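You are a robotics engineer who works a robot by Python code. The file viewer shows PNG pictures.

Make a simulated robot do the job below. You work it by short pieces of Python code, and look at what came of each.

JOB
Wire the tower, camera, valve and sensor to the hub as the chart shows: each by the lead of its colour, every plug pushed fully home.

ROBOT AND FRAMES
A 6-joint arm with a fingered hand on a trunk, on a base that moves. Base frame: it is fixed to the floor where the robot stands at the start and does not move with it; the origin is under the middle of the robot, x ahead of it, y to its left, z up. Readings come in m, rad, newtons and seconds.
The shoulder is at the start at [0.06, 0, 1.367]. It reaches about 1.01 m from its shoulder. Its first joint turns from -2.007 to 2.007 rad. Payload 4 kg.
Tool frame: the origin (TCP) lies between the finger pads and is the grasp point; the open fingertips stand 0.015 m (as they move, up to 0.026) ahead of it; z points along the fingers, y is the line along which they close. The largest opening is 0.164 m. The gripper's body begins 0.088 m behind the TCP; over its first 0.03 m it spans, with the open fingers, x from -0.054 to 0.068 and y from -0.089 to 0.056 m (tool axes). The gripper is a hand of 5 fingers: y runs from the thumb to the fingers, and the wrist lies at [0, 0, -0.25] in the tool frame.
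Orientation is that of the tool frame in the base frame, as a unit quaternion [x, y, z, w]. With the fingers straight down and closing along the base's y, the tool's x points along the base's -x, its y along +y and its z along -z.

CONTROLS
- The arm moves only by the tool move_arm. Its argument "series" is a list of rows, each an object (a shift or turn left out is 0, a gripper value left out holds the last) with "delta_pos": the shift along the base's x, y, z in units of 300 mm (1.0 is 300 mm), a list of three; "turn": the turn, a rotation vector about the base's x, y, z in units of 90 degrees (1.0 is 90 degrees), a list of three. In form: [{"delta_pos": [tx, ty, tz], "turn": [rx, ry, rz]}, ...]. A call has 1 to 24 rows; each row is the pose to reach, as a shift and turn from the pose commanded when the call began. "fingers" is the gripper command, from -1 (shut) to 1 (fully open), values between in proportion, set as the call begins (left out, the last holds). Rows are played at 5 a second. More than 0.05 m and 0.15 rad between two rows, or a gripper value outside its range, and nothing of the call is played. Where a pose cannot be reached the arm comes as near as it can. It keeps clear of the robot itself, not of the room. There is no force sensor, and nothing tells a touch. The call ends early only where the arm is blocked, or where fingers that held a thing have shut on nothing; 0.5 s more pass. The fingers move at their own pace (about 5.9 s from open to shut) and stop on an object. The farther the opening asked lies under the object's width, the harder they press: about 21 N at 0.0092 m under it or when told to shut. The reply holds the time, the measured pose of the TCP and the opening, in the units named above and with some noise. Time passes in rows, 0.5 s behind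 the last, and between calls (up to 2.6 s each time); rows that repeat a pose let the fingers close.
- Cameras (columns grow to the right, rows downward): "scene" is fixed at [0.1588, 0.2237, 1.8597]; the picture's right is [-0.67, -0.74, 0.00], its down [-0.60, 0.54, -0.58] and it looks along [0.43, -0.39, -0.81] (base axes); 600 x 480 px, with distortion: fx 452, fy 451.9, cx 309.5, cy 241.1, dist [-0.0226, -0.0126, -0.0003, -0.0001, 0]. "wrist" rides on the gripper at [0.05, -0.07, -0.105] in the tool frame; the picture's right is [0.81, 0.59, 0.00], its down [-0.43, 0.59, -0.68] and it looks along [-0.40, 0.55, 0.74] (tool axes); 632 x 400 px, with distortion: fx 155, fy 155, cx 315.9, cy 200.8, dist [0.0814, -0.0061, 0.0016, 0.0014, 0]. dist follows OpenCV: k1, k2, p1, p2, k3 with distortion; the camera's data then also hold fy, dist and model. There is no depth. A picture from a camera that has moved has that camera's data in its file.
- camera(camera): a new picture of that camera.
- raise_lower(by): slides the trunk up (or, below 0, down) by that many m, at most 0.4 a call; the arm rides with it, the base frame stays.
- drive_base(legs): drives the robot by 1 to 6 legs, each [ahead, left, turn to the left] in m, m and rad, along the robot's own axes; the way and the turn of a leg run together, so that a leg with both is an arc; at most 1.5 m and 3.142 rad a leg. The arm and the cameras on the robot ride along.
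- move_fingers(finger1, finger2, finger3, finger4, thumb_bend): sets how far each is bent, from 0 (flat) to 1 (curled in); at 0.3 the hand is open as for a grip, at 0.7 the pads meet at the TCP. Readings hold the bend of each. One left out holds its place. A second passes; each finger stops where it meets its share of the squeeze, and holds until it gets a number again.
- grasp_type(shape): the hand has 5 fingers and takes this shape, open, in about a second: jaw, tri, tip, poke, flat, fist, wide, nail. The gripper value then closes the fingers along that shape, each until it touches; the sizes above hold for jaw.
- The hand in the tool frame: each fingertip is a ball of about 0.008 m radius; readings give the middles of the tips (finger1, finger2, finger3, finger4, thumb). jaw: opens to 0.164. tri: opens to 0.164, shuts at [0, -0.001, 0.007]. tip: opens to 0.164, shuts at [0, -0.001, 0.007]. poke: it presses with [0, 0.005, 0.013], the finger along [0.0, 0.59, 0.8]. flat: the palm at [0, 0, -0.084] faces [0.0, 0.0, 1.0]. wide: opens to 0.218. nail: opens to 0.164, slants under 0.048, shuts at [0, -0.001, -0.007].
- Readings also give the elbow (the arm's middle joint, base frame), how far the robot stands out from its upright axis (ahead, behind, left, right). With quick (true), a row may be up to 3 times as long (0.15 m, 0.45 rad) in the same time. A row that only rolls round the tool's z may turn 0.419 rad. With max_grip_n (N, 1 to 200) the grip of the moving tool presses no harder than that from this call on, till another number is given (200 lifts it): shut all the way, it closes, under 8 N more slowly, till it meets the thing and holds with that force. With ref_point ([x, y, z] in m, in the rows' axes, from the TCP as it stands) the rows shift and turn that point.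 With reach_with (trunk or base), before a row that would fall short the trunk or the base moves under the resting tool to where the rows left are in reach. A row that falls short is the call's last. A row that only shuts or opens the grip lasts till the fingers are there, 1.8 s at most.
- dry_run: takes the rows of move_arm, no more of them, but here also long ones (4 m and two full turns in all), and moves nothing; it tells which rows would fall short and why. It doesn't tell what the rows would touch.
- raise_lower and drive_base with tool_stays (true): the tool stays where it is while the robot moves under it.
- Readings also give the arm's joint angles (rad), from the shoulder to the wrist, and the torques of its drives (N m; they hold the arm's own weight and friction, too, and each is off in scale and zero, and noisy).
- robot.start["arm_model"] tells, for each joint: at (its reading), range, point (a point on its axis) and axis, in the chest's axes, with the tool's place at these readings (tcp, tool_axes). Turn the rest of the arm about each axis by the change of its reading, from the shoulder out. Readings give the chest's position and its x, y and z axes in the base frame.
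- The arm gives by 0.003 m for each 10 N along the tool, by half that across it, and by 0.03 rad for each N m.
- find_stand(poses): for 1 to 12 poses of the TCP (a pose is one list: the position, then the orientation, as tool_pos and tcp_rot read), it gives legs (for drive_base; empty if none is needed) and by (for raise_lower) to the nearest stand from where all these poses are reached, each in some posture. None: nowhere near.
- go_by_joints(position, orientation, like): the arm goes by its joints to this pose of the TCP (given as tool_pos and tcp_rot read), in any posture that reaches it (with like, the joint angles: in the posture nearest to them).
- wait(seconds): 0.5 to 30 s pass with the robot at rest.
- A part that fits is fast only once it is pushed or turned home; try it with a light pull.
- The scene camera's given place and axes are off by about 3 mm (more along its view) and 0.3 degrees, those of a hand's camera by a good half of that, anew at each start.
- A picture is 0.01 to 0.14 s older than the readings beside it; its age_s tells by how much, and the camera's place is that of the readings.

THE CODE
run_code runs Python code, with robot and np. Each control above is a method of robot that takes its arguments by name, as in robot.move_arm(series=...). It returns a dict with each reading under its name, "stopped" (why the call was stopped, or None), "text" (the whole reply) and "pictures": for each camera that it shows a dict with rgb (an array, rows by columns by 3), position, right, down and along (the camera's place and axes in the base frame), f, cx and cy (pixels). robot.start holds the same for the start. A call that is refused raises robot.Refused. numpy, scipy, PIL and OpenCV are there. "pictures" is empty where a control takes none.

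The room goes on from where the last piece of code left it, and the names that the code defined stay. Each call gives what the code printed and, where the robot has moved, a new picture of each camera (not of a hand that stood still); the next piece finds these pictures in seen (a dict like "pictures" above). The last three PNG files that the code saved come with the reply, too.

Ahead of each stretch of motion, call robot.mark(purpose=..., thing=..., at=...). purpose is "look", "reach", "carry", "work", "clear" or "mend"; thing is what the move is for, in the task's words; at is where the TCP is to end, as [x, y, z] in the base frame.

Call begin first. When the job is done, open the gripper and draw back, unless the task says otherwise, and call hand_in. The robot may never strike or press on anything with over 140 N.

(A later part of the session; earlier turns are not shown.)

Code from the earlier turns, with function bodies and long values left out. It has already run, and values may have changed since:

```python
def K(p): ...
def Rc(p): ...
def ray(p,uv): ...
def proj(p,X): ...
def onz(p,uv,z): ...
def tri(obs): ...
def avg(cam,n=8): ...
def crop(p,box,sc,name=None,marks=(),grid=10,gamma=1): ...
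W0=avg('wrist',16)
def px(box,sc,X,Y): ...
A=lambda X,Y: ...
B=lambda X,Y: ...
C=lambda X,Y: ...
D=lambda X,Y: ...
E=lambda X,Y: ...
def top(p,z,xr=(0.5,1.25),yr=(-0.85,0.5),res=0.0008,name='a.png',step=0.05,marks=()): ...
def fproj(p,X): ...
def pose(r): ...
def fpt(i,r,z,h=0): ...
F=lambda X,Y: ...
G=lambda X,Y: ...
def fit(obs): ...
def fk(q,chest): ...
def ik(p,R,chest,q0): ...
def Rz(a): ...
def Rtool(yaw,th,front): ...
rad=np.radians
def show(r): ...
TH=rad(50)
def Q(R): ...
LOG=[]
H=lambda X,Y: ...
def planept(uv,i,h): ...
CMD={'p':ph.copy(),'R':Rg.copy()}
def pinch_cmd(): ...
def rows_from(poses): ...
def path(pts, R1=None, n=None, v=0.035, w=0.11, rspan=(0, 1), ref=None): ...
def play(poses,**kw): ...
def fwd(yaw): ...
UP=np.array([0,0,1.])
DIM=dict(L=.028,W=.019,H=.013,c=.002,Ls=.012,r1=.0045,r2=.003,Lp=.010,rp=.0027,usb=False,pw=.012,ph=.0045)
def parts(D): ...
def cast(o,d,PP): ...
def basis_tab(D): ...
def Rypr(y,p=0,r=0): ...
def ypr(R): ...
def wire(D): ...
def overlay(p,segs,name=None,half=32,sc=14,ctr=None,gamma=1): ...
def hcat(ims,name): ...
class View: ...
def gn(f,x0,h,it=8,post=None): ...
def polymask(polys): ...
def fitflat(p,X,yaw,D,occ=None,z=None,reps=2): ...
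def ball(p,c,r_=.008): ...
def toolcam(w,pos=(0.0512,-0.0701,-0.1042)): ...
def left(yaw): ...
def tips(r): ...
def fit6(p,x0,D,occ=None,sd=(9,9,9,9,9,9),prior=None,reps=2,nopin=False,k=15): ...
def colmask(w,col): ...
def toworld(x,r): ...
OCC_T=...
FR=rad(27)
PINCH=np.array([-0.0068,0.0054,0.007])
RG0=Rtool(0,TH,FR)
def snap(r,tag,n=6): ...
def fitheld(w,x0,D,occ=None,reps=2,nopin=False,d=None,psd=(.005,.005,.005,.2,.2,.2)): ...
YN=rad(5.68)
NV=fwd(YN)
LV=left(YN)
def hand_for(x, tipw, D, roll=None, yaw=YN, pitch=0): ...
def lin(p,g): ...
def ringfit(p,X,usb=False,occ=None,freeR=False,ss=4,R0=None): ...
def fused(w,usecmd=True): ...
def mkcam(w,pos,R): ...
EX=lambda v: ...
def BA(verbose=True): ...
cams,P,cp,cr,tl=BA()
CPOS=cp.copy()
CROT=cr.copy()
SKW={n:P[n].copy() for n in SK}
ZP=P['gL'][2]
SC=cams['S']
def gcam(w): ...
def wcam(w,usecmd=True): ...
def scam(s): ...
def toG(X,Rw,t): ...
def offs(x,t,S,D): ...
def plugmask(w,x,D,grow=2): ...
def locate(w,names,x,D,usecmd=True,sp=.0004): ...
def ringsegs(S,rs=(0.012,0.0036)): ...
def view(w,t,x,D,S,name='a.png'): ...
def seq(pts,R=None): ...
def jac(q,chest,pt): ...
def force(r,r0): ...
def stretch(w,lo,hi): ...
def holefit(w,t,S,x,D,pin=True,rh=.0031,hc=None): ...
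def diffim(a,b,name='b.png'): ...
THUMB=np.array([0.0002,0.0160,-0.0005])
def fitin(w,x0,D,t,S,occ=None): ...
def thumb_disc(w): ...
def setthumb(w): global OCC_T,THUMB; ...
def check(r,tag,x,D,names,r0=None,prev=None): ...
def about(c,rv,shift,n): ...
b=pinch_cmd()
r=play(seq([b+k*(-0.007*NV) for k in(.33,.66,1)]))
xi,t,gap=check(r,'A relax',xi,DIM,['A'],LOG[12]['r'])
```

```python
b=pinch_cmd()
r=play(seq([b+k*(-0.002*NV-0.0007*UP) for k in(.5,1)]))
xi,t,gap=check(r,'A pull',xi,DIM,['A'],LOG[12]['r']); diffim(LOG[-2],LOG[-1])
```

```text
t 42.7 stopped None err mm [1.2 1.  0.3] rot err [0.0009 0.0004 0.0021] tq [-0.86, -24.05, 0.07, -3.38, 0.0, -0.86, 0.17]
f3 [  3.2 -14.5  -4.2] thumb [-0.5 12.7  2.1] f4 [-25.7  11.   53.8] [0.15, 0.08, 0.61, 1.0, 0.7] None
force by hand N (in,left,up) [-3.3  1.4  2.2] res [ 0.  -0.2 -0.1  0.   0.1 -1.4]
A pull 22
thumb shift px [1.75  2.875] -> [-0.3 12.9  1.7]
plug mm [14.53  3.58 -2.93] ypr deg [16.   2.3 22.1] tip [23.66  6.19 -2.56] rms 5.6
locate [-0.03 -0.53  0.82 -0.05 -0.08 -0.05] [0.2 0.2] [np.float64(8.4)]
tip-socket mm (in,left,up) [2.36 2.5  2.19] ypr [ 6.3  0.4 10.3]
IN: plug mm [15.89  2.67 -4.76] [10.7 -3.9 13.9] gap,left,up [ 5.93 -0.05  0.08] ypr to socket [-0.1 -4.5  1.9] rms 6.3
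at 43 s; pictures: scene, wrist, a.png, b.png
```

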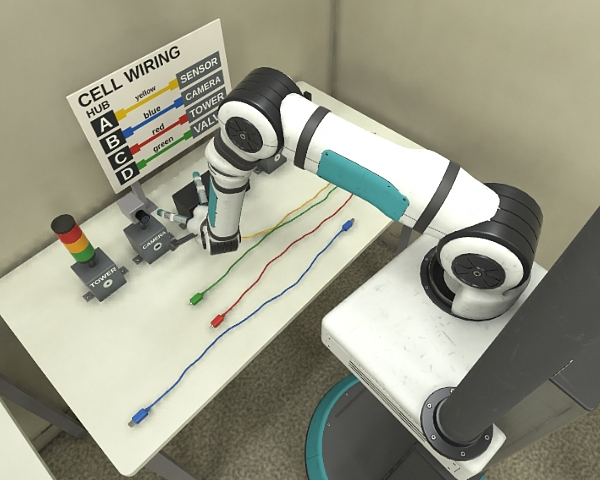

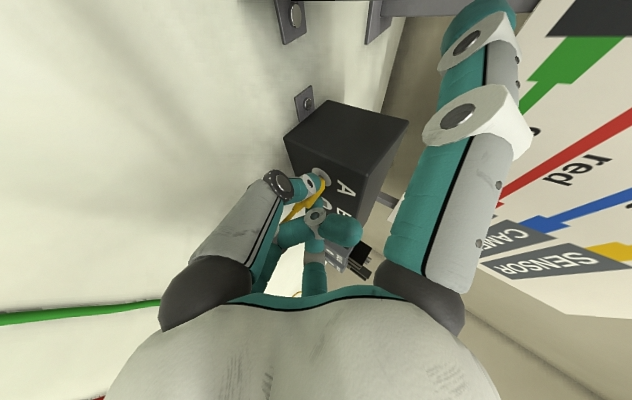

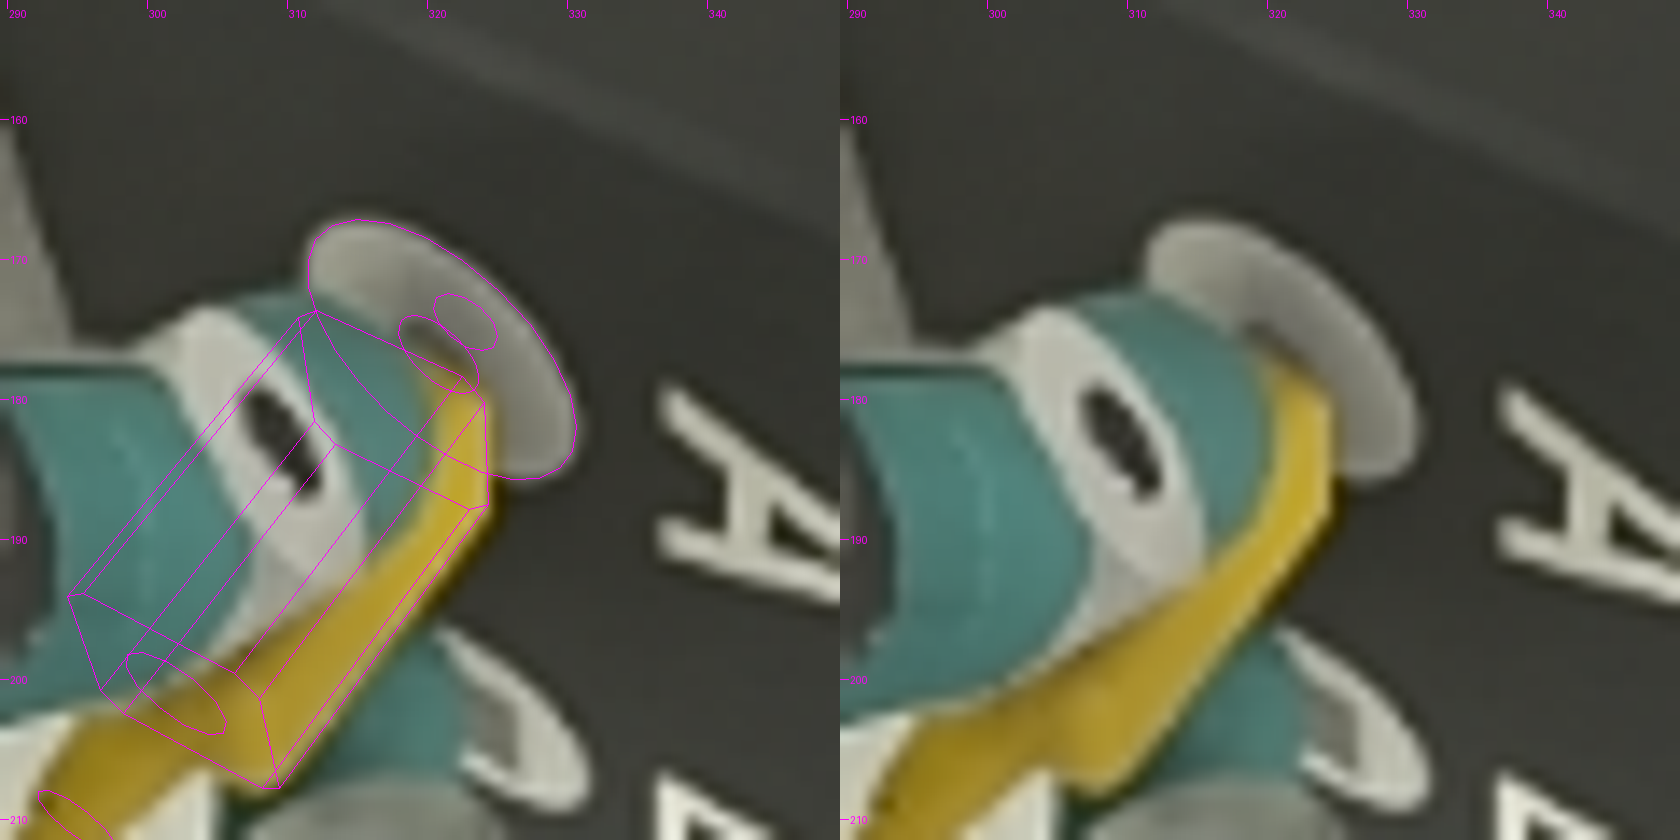

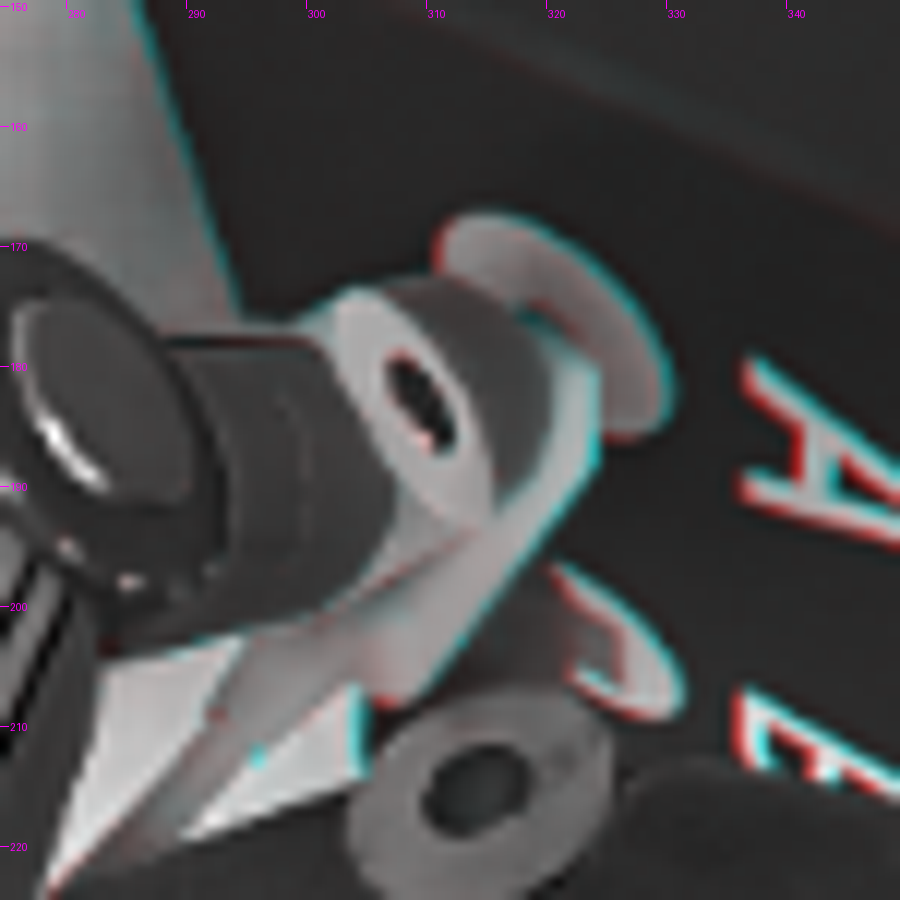

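```python
r=robot.move_fingers(finger3=0.58,thumb_bend=0.69); tips(r); print(r['time'],r['joint torques'])
def fitsock(w,S,D,gap0=.005,names=None,occ=None,ang0=(0,0,0),t=None,name='a.png'):
    # plug standing in its socket: gap and angles, axis through the hole
    def world(z): Rw=Rypr(YN+z[1],z[2],z[3]);return S-Rw[:,0]*z[0],Rw
    z=np.r_[gap0,ang0]
    if t is None: t=locate(w,names,toG(*world(z),fused(w)),D,False,.0006)
    c=mkcam(w,t[0]+t[1]@CPOS,t[1]@CROT);Dx={**D,'W':D['W']+3e-4,'H':D['H']+3e-4}
    for rep in range(3):
        V=View(c,*world(z),D,OCC_T if occ is None else occ,nopin=True,ss=4)
        z,e,sd=gn(lambda z:np.r_[V.res(*world(z),Dx),z[1:]*100],z,[2.5e-4,.01,.01,.02],post=V.reweight)
    print('SOCK gap',round(z[0]*1000,2),'ypr',np.degrees(z[1:]).round(1),'rms',round(e,1));x=toG(*world(z),t);print(' in G',(x[:3]*1000).round(1),np.degrees(x[3:]).round(1))
    view(w,t,x,D,S,name);w['t']=t
    return z,t
w=snap(r,'A released'); setthumb(w); z,t=fitsock(w,SKW['A'],DIM,.006,['A'],ang0=(0,0,.1))
```

```text
f3 [  1.6 -29.1  -4.1] thumb [-0.9 16.4 -0.8] f4 [-25.7  11.   53.8] [0.15, 0.08, 0.55, 1.0, 0.69] None
44.0 [0.09, -25.34, 0.17, -5.05, -0.09, -0.95, 0.05]
A released 23
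thumb shift px [-2.125 -2.25 ] -> [-0.9 17.6 -0.9]
locate [-0.76 -0.51 -0.17 -0.02  0.05 -0.08] [-0.2  0.2] [np.float64(8.6)]
SOCK gap 6.12 ypr [ 4.3 -0.3 -0.2] rms 5.7
 in G [17.3  2.6 -5.4] [14.2  1.1 11.7]
at 44 s; pictures: scene, wrist, a.png
```

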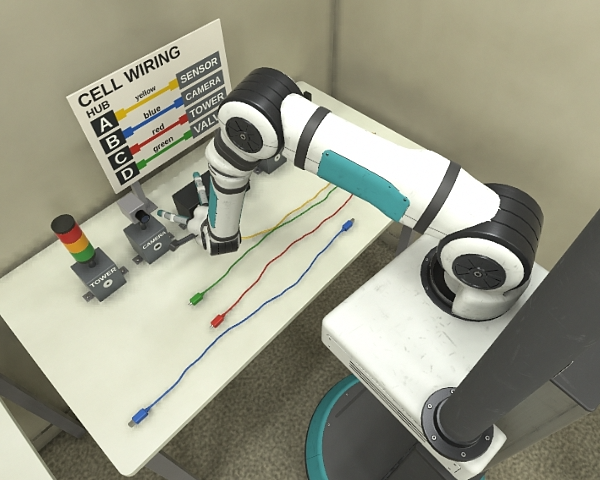

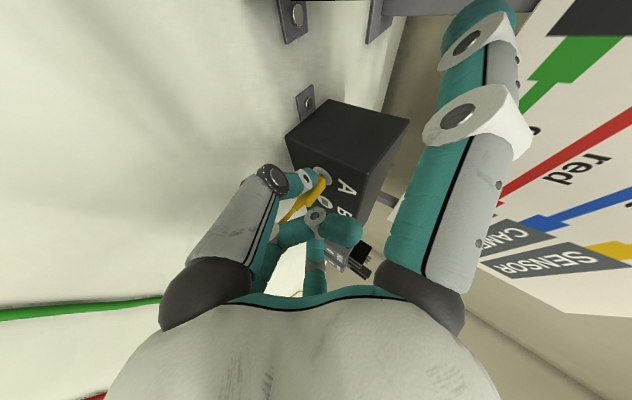

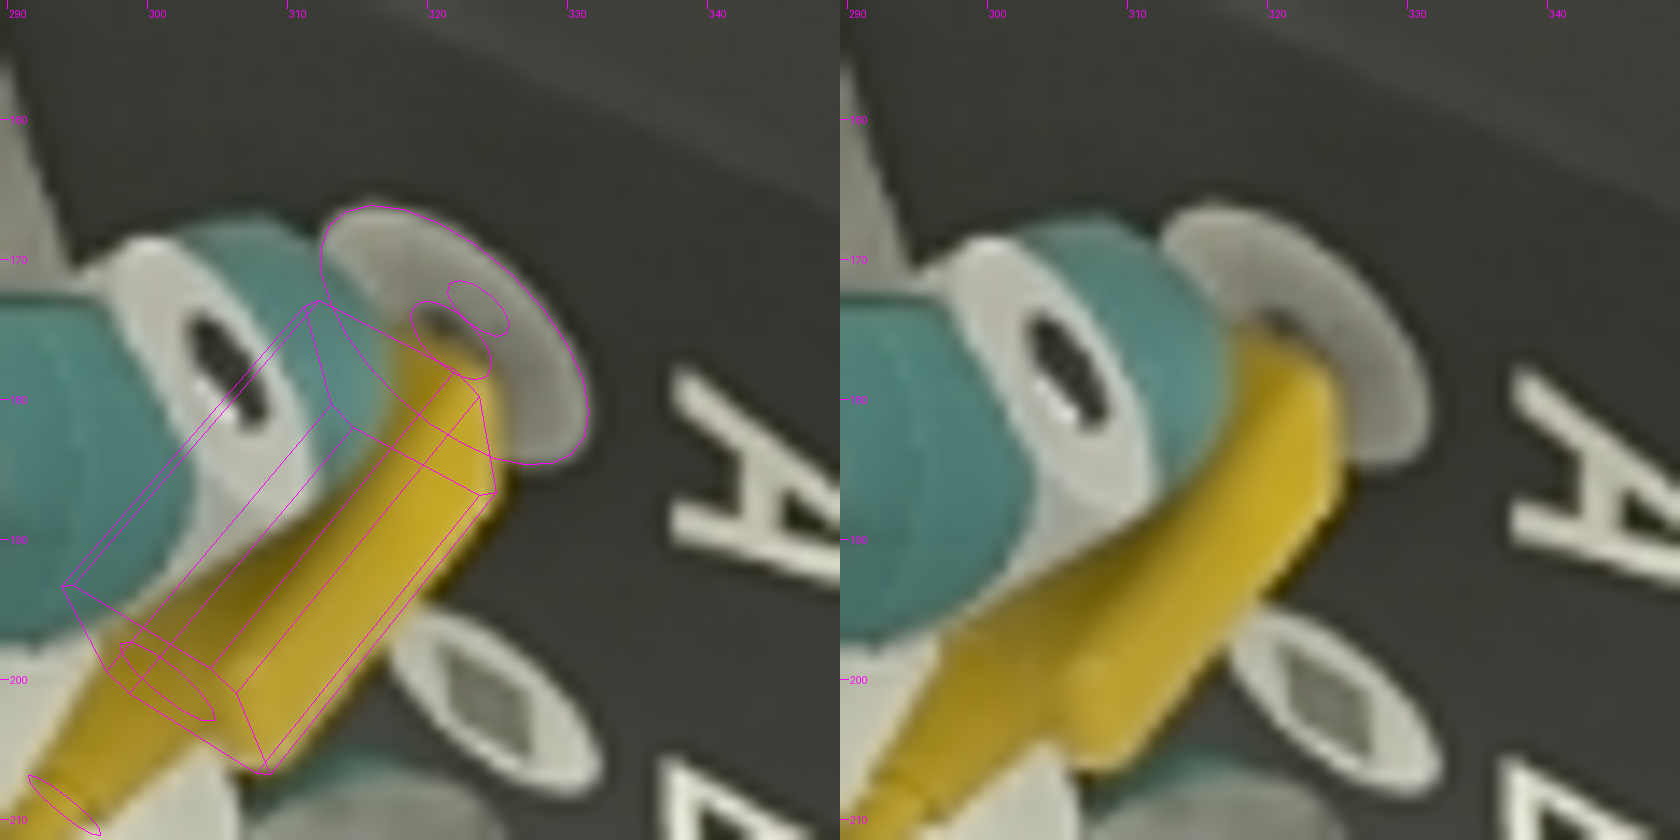

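```python
def thumb_ref(): return PINCH+RG0.T@THUMB
S=SKW['A']; ref=thumb_ref(); th0=CMD['p']+CMD['R']@ref; print(np.array([NV,LV,UP])@(th0-S)*1000)
Rpush=Rtool(YN-rad(4),TH,FR)
robot.mark(purpose='work',thing='push the yellow plug home in hub socket A',at=(S-0.034*NV+0.011*LV-Rpush@ref).tolist())
r=play(path([S-0.034*NV+0.018*LV+0.001*UP,S-0.0425*NV+0.0115*LV],Rpush,n=6,ref=ref,rspan=(0,.7))); tips(r); rfree=r
w=snap(r,'A behind'); setthumb(w); z,t=fitsock(w,S,DIM,.006,['A','B'],ang0=z[1:],name='b.png'); print('thumb rel',np.array([NV,LV,UP])@(t[0]+t[1]@thumb_ref()-S)*1000)
r=robot.move_fingers(finger3=0.7); tips(r); force(r,rfree)
w=snap(r,'A behind closed'); setthumb(w); z,t=fitsock(w,S,DIM,.006,['A','B'],ang0=z[1:])
```

```text
[-19.7215  18.035   -0.1374]
t 45.6 stopped None err mm [-0.7 -0.1  1.3] rot err [-0.003   0.     -0.0002] tq [0.12, -24.47, 0.43, -4.11, 0.1, -1.02, 0.05]
f3 [ -1.3 -26.3  -1.2] thumb [-0.9 16.4 -0.8] f4 [-25.7  11.   53.8] [0.15, 0.08, 0.57, 1.0, 0.69] None
A behind 24
thumb shift px [-2.125 -2.25 ] -> [-0.9 17.6 -0.9]
locate [-0.1  -0.13 -0.24 -0.17  0.03  0.2 ] [-0.5  0.3  0.5 -0.3] [np.float64(8.9), np.float64(7.9)]
SOCK gap 7.18 ypr [-3.5 -5.9  3.7] rms 5.3
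 in G [37.2  9.3 -1.3] [ 0.5 -5.9  3.9]
thumb rel [-44.5595  11.4271   1.1046]
f3 [  2.5 -11.3  -1.1] thumb [-0.9 16.4 -0.8] f4 [-25.7  11.   53.8] [0.15, 0.08, 0.64, 1.0, 0.69] None
force by hand N (in,left,up) [ 1.  -0.  -0.9] res [ 0.7 -0.3  0.2 -0.4  0.   0.5]
A behind closed 25
thumb shift px [-2.125 -2.25 ] -> [-0.9 17.6 -0.9]
locate [-0.15 -0.08 -0.22 -0.22  0.03  0.19] [-0.6  0.2  0.6 -0.2] [np.float64(8.8), np.float64(8.9)]
SOCK gap 7.08 ypr [-3.3 -5.8  2.8] rms 5.4
 in G [37.3  9.1 -1.4] [ 0.7 -5.9  2.9]
at 47 s; pictures: scene, wrist, b.png, a.png
```

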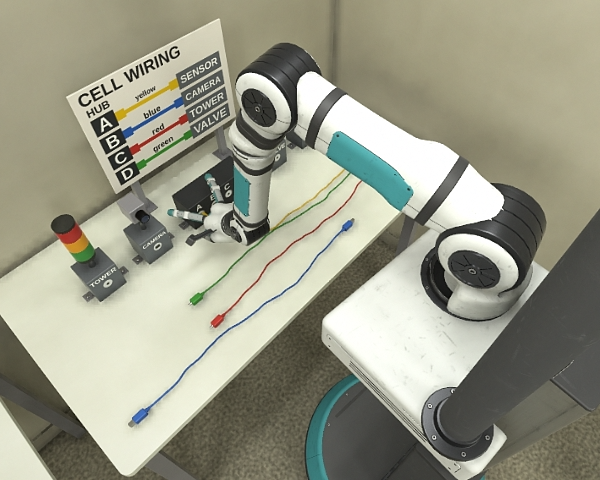

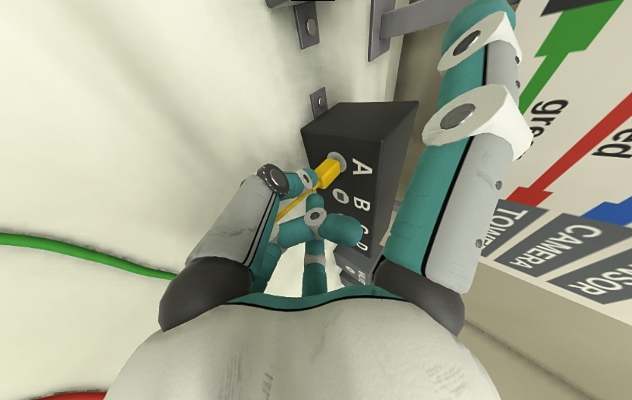

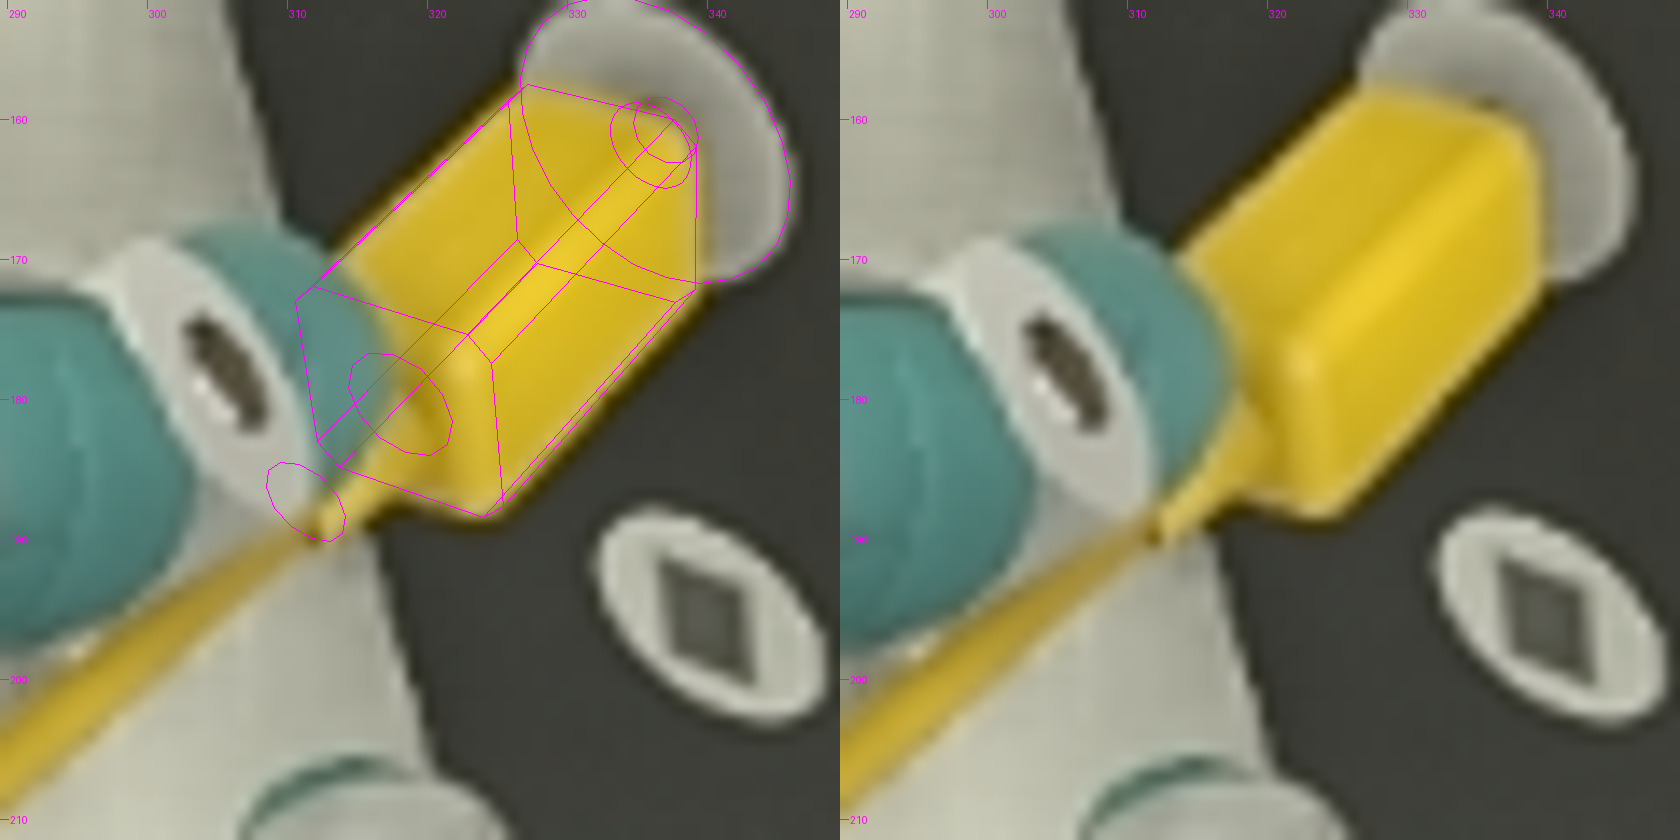

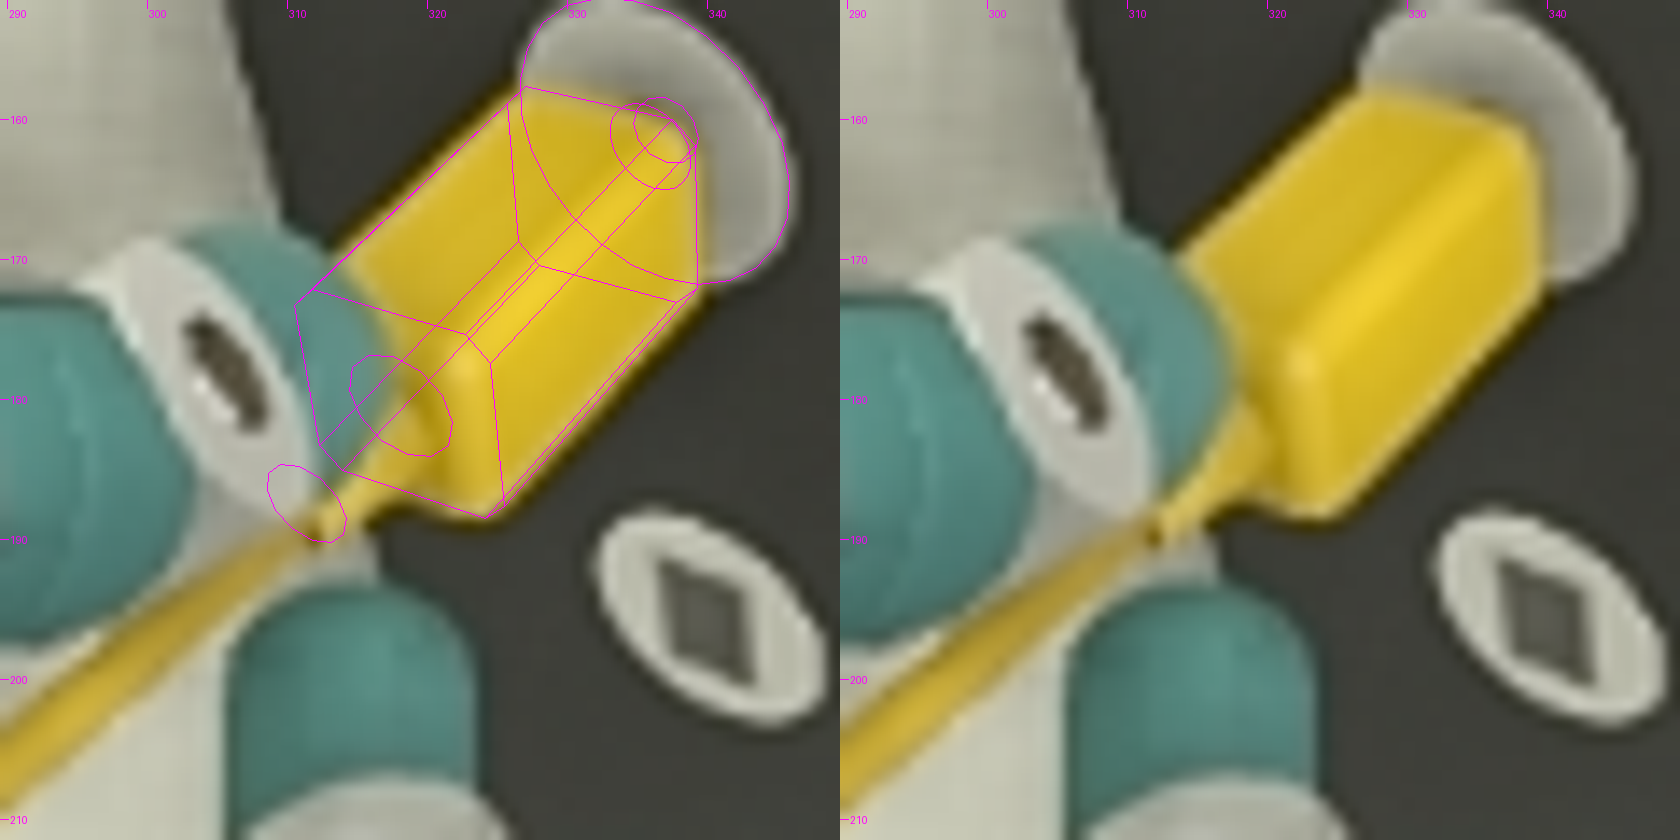

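```python
c=mkcam(w,t[0]+t[1]@CPOS,t[1]@CROT)
for gam in(1,1.6,2.2):
    cc=lin(c,gam);keys=['L','W','H','c'];x=np.r_[.006,0,0,.0275,.016,.016,.002];DD=lambda x:{**DIM,**dict(zip(keys,x[3:]))}
    wd=lambda x:(S-x[0]*NV+x[1]*(LV*.74-UP*.67),Rypr(YN,0,x[2]))
    for rep in(0,1):
        V=View(cc,*wd(x),DD(x),OCC_T,nopin=True)
        x,e,sd=gn(lambda x:V.res(*wd(x),DD(x)),x,[2.5e-4,2.5e-4,.02]+[4e-4]*4,post=V.reweight)
    print(gam,x*1000,e)
overlay(c,np.r_[wd(x)[0]+wire(DD(x))@wd(x)[1].T,ringsegs(S)],'b.png',half=30,sc=16)
r=robot.wait(seconds=0.5); tips(r)
w=snap(r,'A behind closed2'); setthumb(w); crop(w,(290,152,350,212),14,'a.png')
```

```text
1 [ 5.1714 -0.7712 21.5976 27.771  15.296  14.5665  0.5437] 5.778984850044857
1.6 [ 5.6484 -0.7009 52.1389 27.4379 15.5541 15.5747  1.4088] 5.762164645708939
2.2 [ 6.0342 -0.694  85.5975 27.3701 15.8501 15.4274  1.6273] 5.538116026691094
f3 [ 0.9 -3.7  0.5] thumb [-0.9 16.4 -0.8] f4 [-25.7  11.   53.8] [0.15, 0.08, 0.68, 1.0, 0.69] None
A behind closed2 26
thumb shift px [-2.25  -2.375] -> [-1.  17.8 -1. ]
at 47 s; pictures: scene, wrist, b.png, a.png
```

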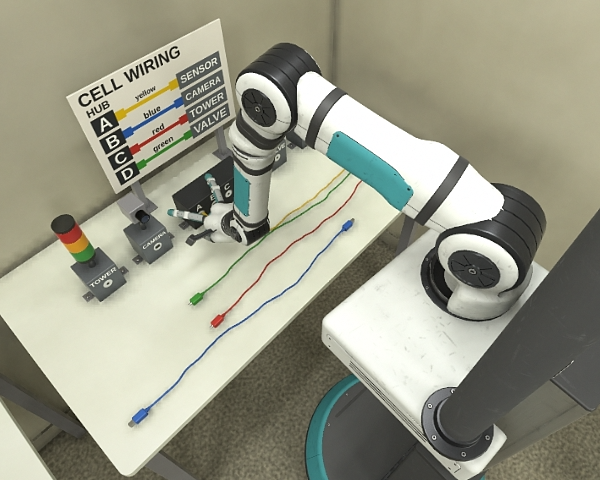

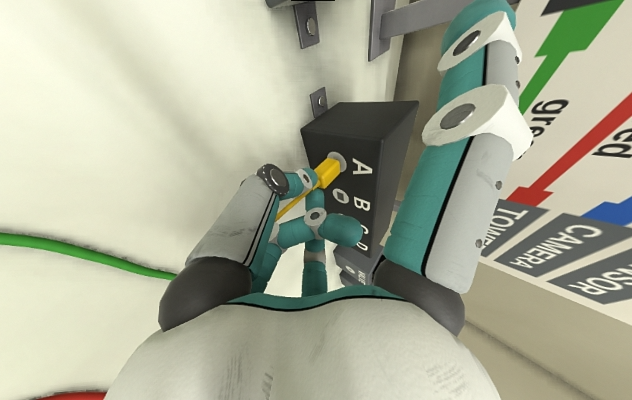

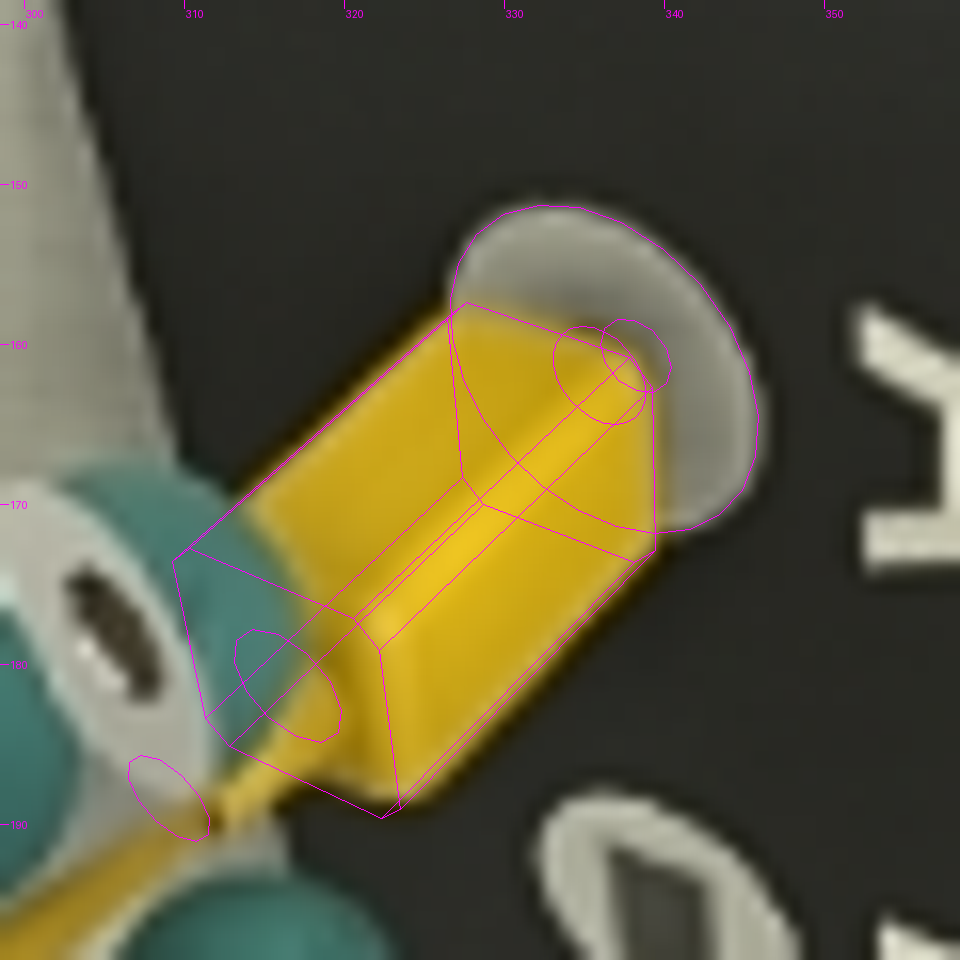

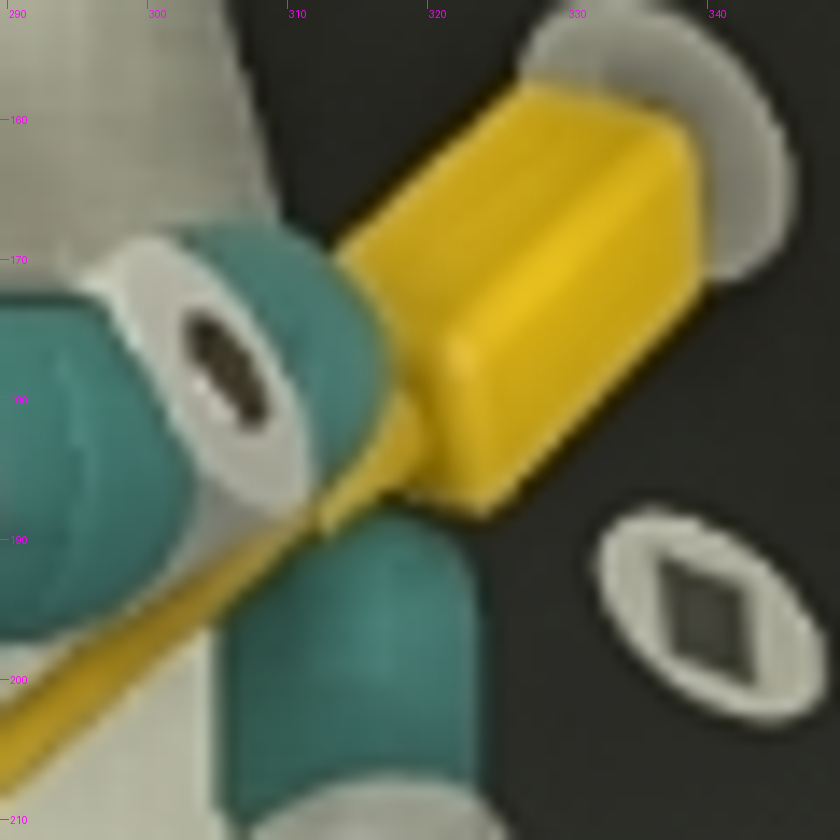

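```python
def view(w,t,x,D,S,name='a.png'):
    c=mkcam(w,t[0]+t[1]@CPOS,t[1]@CROT);Xw,Rw=toworld(x,t)
    hcat([overlay(c,np.r_[Xw+wire(D)@Rw.T,ringsegs(S)],half=32,sc=11,ctr=(320,178),gamma=.8),crop(w,(288,146,352,210),11,gamma=.8)],name)
M3=np.array([NV,LV,UP])
def chk2(r,tag,names,D,z,r0=None):
    tips(r)
    if r0 is not None: force(r,r0)
    S=SKW[names[0]];w=snap(r,tag); setthumb(w); z,t=fitsock(w,S,D,z[0],names,ang0=z[1:]); print('thumb rel',(M3@(t[0]+t[1]@thumb_ref()-S)*1000).round(1))
    return z,t
b=pinch_cmd()
r=play(seq([b+k*0.013*NV+0.0005*UP for k in(.2,.4,.6,.8,1)]))
z,t=chk2(r,'A shoulder1',['A','B'],DIM,np.r_[.004,0,0,0],rfree)
```

```text
t 48.8 stopped None err mm [-6.  -0.4 -1.8] rot err [-0.0009  0.0096 -0.0002] tq [-0.01, -28.53, 0.3, -10.72, -0.16, -2.65, 0.04]
f3 [ 1.6 -2.6  0.2] thumb [-0.2 15.1 -0.1] f4 [-25.7  11.   53.8] [0.15, 0.08, 0.68, 1.0, 0.7] None
force by hand N (in,left,up) [13.2  0.1 -3. ] res [ 1.8  0.   0.7 -1.2 -0.1 -0.5]
A shoulder1 27
thumb shift px [-0.375  0.   ] -> [-0.6 15.5  0.2]
locate [-0.15 -0.92  0.5  -0.04 -0.08 -0.06] [ 0.1  0.5  0.1 -0.2] [np.float64(5.7), np.float64(8.6)]
SOCK gap 1.66 ypr [3.3 1.8 6.4] rms 5.5
 in G [35.4  8.9 -0.8] [7.3 2.3 6.4]
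thumb rel [-37.    9.    1.2]
at 49 s; pictures: scene, wrist, a.png
```

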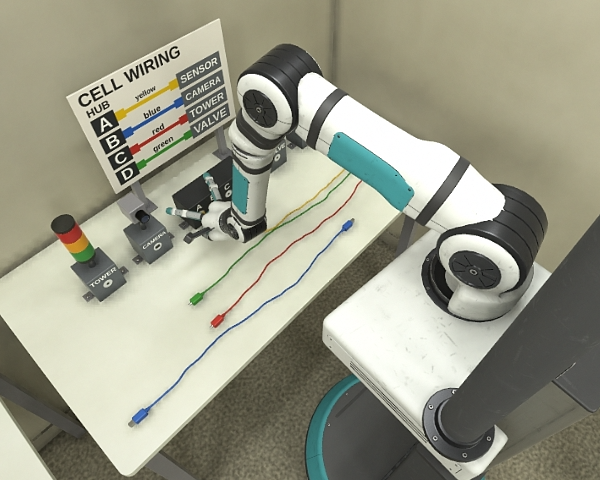

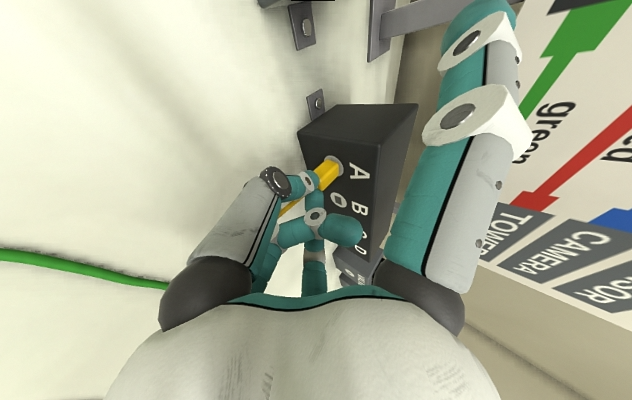

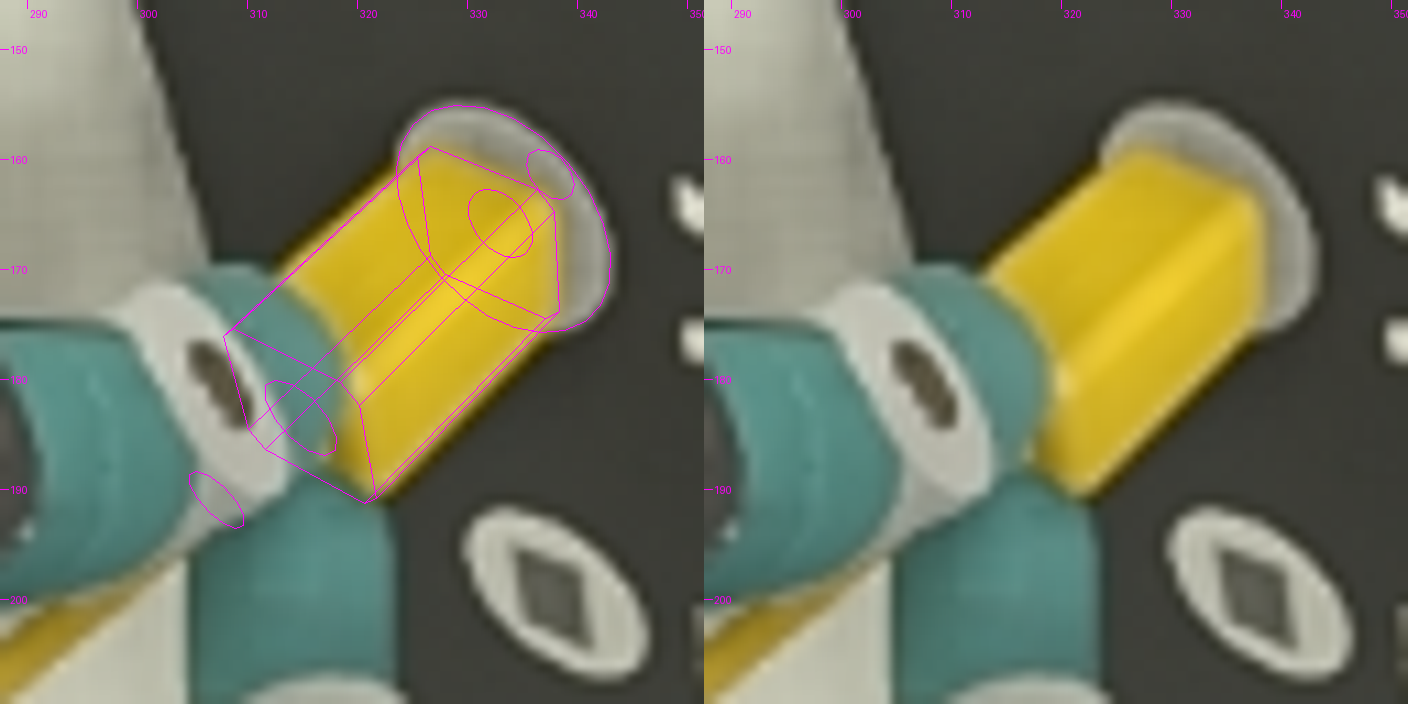

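```python
b=pinch_cmd()
r=play(seq([b+k*(0.005*NV+0.0012*LV) for k in(.33,.66,1)]))
z,t=chk2(r,'A shoulder2',['A','B'],DIM,np.r_[.001,0,0,0.1],rfree)
```

```text
t 49.9 stopped None err mm [-9.5 -3.5  0.6] rot err [-0.0013  0.0114 -0.0052] tq [-3.72, -31.19, 0.17, -14.11, -0.99, -2.92, 0.08]
f3 [-1.   0.6  0.2] thumb [-0.3 19.8 -2.8] f4 [-25.7  11.   53.8] [0.15, 0.08, 0.7, 1.0, 0.69] None
force by hand N (in,left,up) [19.2  5.2 -5.5] res [ 3.5  2.1  2.  -2.8 -1.1 -1.2]
A shoulder2 28
thumb shift px [-4.375 -5.5  ] -> [-1.  20.4 -2.7]
locate [-0.05 -0.24 -0.13 -0.03  0.02  0.12] [-0.2  0.3  0.2 -0.3] [np.float64(5.4), np.float64(9.4)]
SOCK gap 1.48 ypr [0.6 2.4 8. ] rms 5.8
 in G [34.  10.5 -1. ] [4.9 3.  8. ]
thumb rel [-35.6  12.4  -1.3]
at 50 s; pictures: scene, wrist, a.png
```

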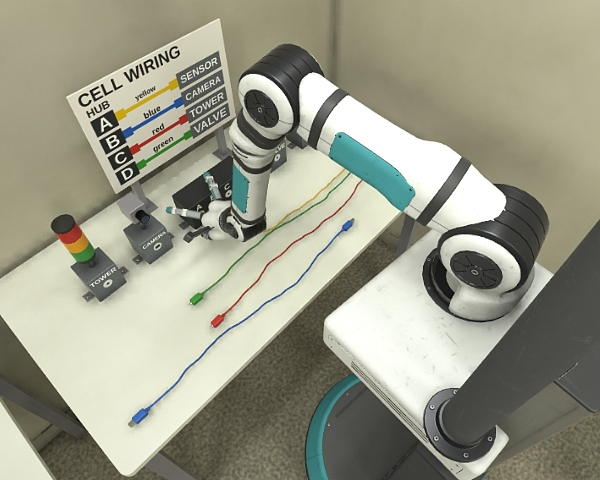

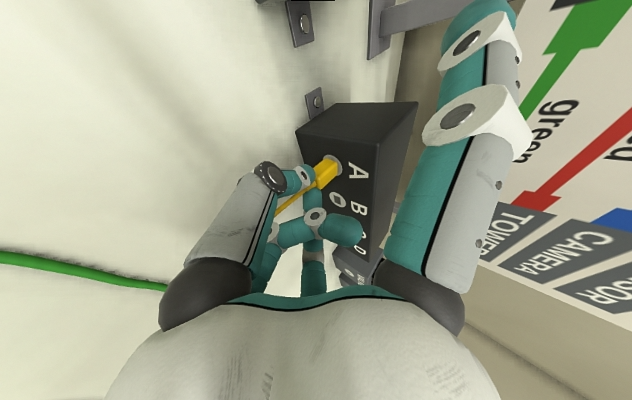

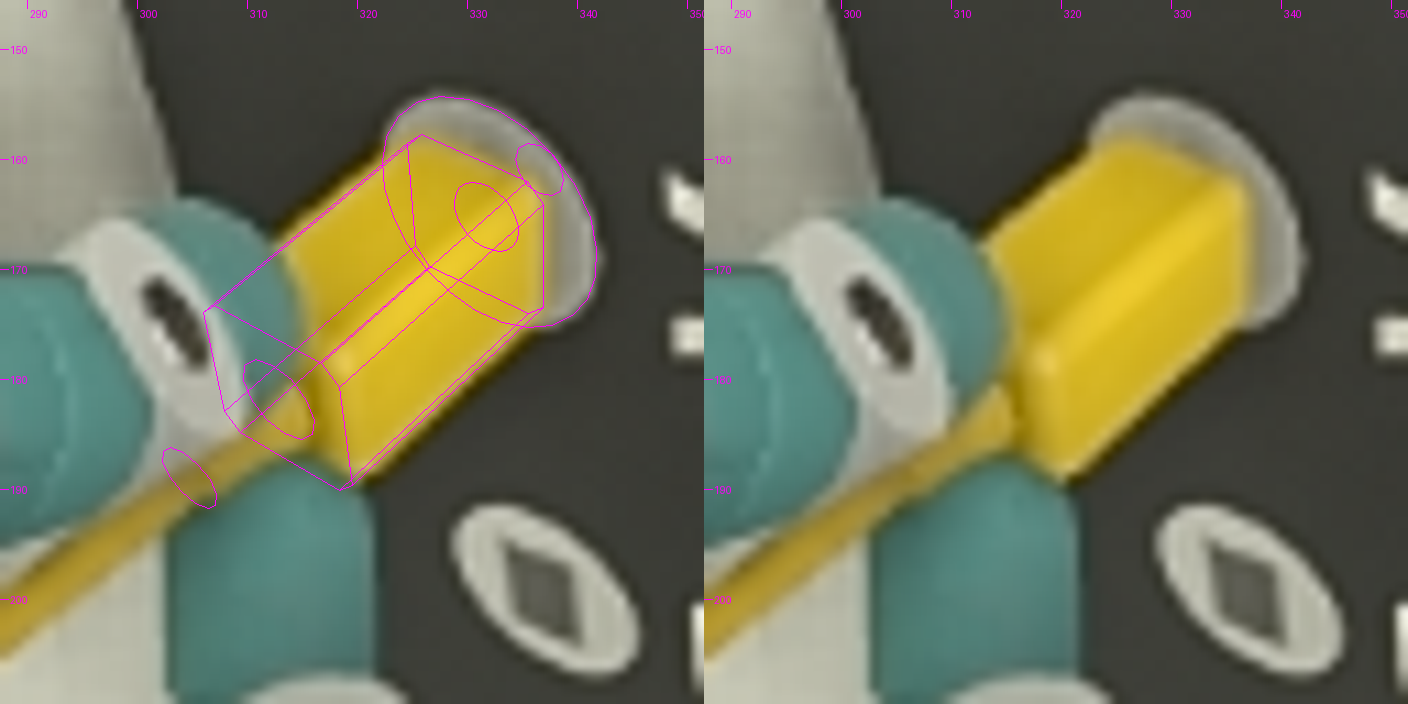

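```python
b=pinch_cmd()
r=play(seq([b-0.002*LV+0.001*UP,b-0.0035*LV+0.0015*UP+0.001*NV,b-0.0035*LV+0.002*UP+0.003*NV]))
z,t=chk2(r,'A shoulder3',['A','B'],DIM,np.r_[.001,0,0,0.1],rfree)
```

```text
t 51.0 stopped None err mm [-12.3  -0.7  -2.4] rot err [-0.0039  0.0152 -0.0021] tq [1.24, -33.61, -0.02, -16.68, -0.07, -4.29, 0.03]
f3 [-0.1 -1.7  0.2] thumb [-0.4 15.6  0.2] f4 [-25.7  11.   53.8] [0.15, 0.08, 0.69, 1.0, 0.7] None
force by hand N (in,left,up) [24.3 -2.1 -4.4] res [ 3.3  1.9  2.  -2.7 -1.  -1.8]
A shoulder3 29
thumb shift px [-1.75 -2.  ] -> [-0.6 17.2 -0.9]
locate [ 0.03 -0.3   0.23  0.01 -0.03 -0.03] [ 0.1  0.2 -0.  -0.1] [np.float64(5.9), np.float64(8.1)]
SOCK gap 1.94 ypr [-4.3 -5.   7.3] rms 5.4
 in G [33.1 10.4 -0.6] [-0.2 -4.1  7.4]
thumb rel [-35.1   9.3   0.4]
at 51 s; pictures: scene, wrist, a.png
```

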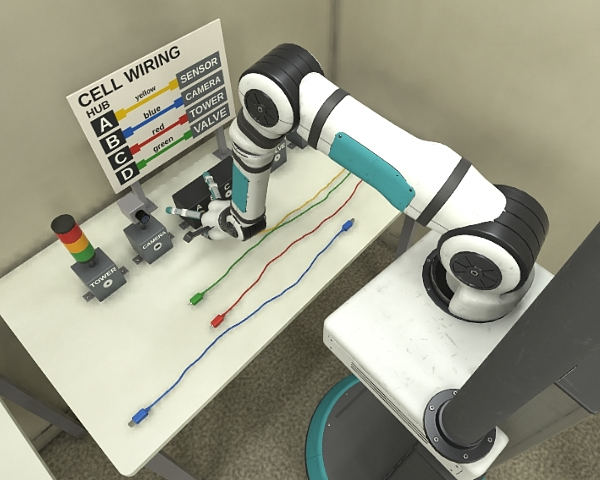

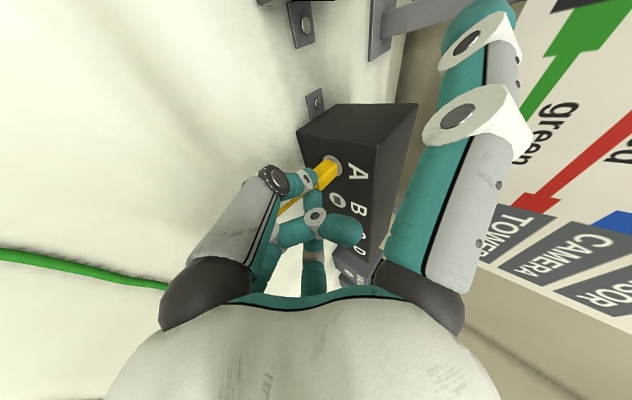

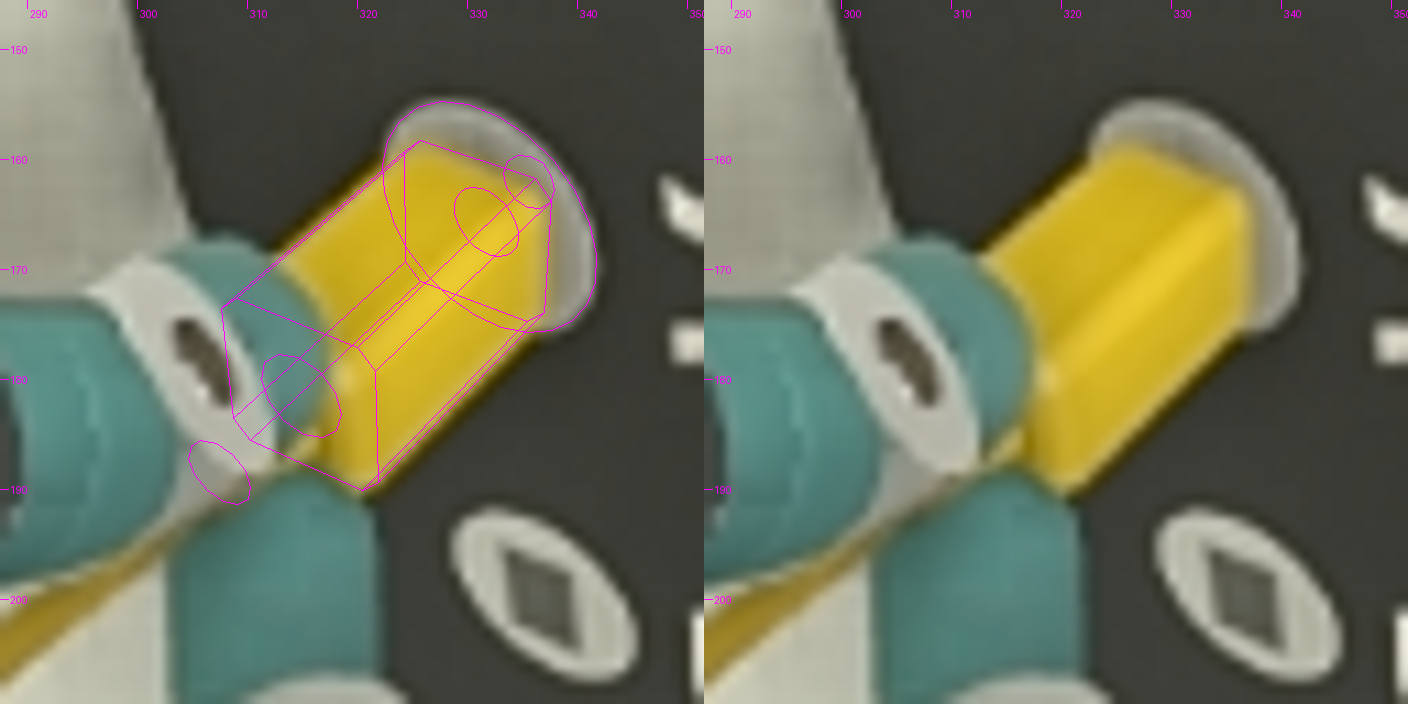

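```python
for gam in(1,2.2):
  for nm,y0 in(('gL',95.5),('y0',95.5),('rL',99)):
    cc=lin(SC,gam);keys=['L','W','Lp'];x=np.r_[(P[nm]+.0135*fwd(rad(y0)))[:2],.027,.0155,.0095];DD=lambda x:{**DIM,**dict(zip(keys,x[2:])),'H':x[3]}
    V=View(cc,np.r_[x[:2],ZP],Rypr(rad(y0)),DD(x),ss=8,grow=2)
    x,e,sd=gn(lambda x:V.res(np.r_[x[:2],ZP],Rypr(rad(y0)),DD(x)),x,[5e-4]*2+[8e-4]*3,post=V.reweight);print(gam,nm,x[2:]*1000,e)
hcat([crop(LOG[i],(310,148,350,196),14,gamma=1.3) for i in(27,28,29)],'a.png')
hcat([crop(LOG[8],(325,98,370,143),18),crop(W0,(48,120,93,165),18)],'b.png')
```

```text
1 gL [28.3831 14.9707  7.104 ] 4.380307526090497
1 y0 [27.9278 15.1547  8.2328] 4.227691603619701
1 rL [27.9481 14.6739  7.9034] 4.388138777291084
2.2 gL [28.5663 15.1598  7.033 ] 5.670090542158661
2.2 y0 [28.5051 14.9825  8.4441] 6.045198049240507
2.2 rL [28.1135 15.11    7.8439] 5.826456087174269
at 51 s; pictures: a.png, b.png
```

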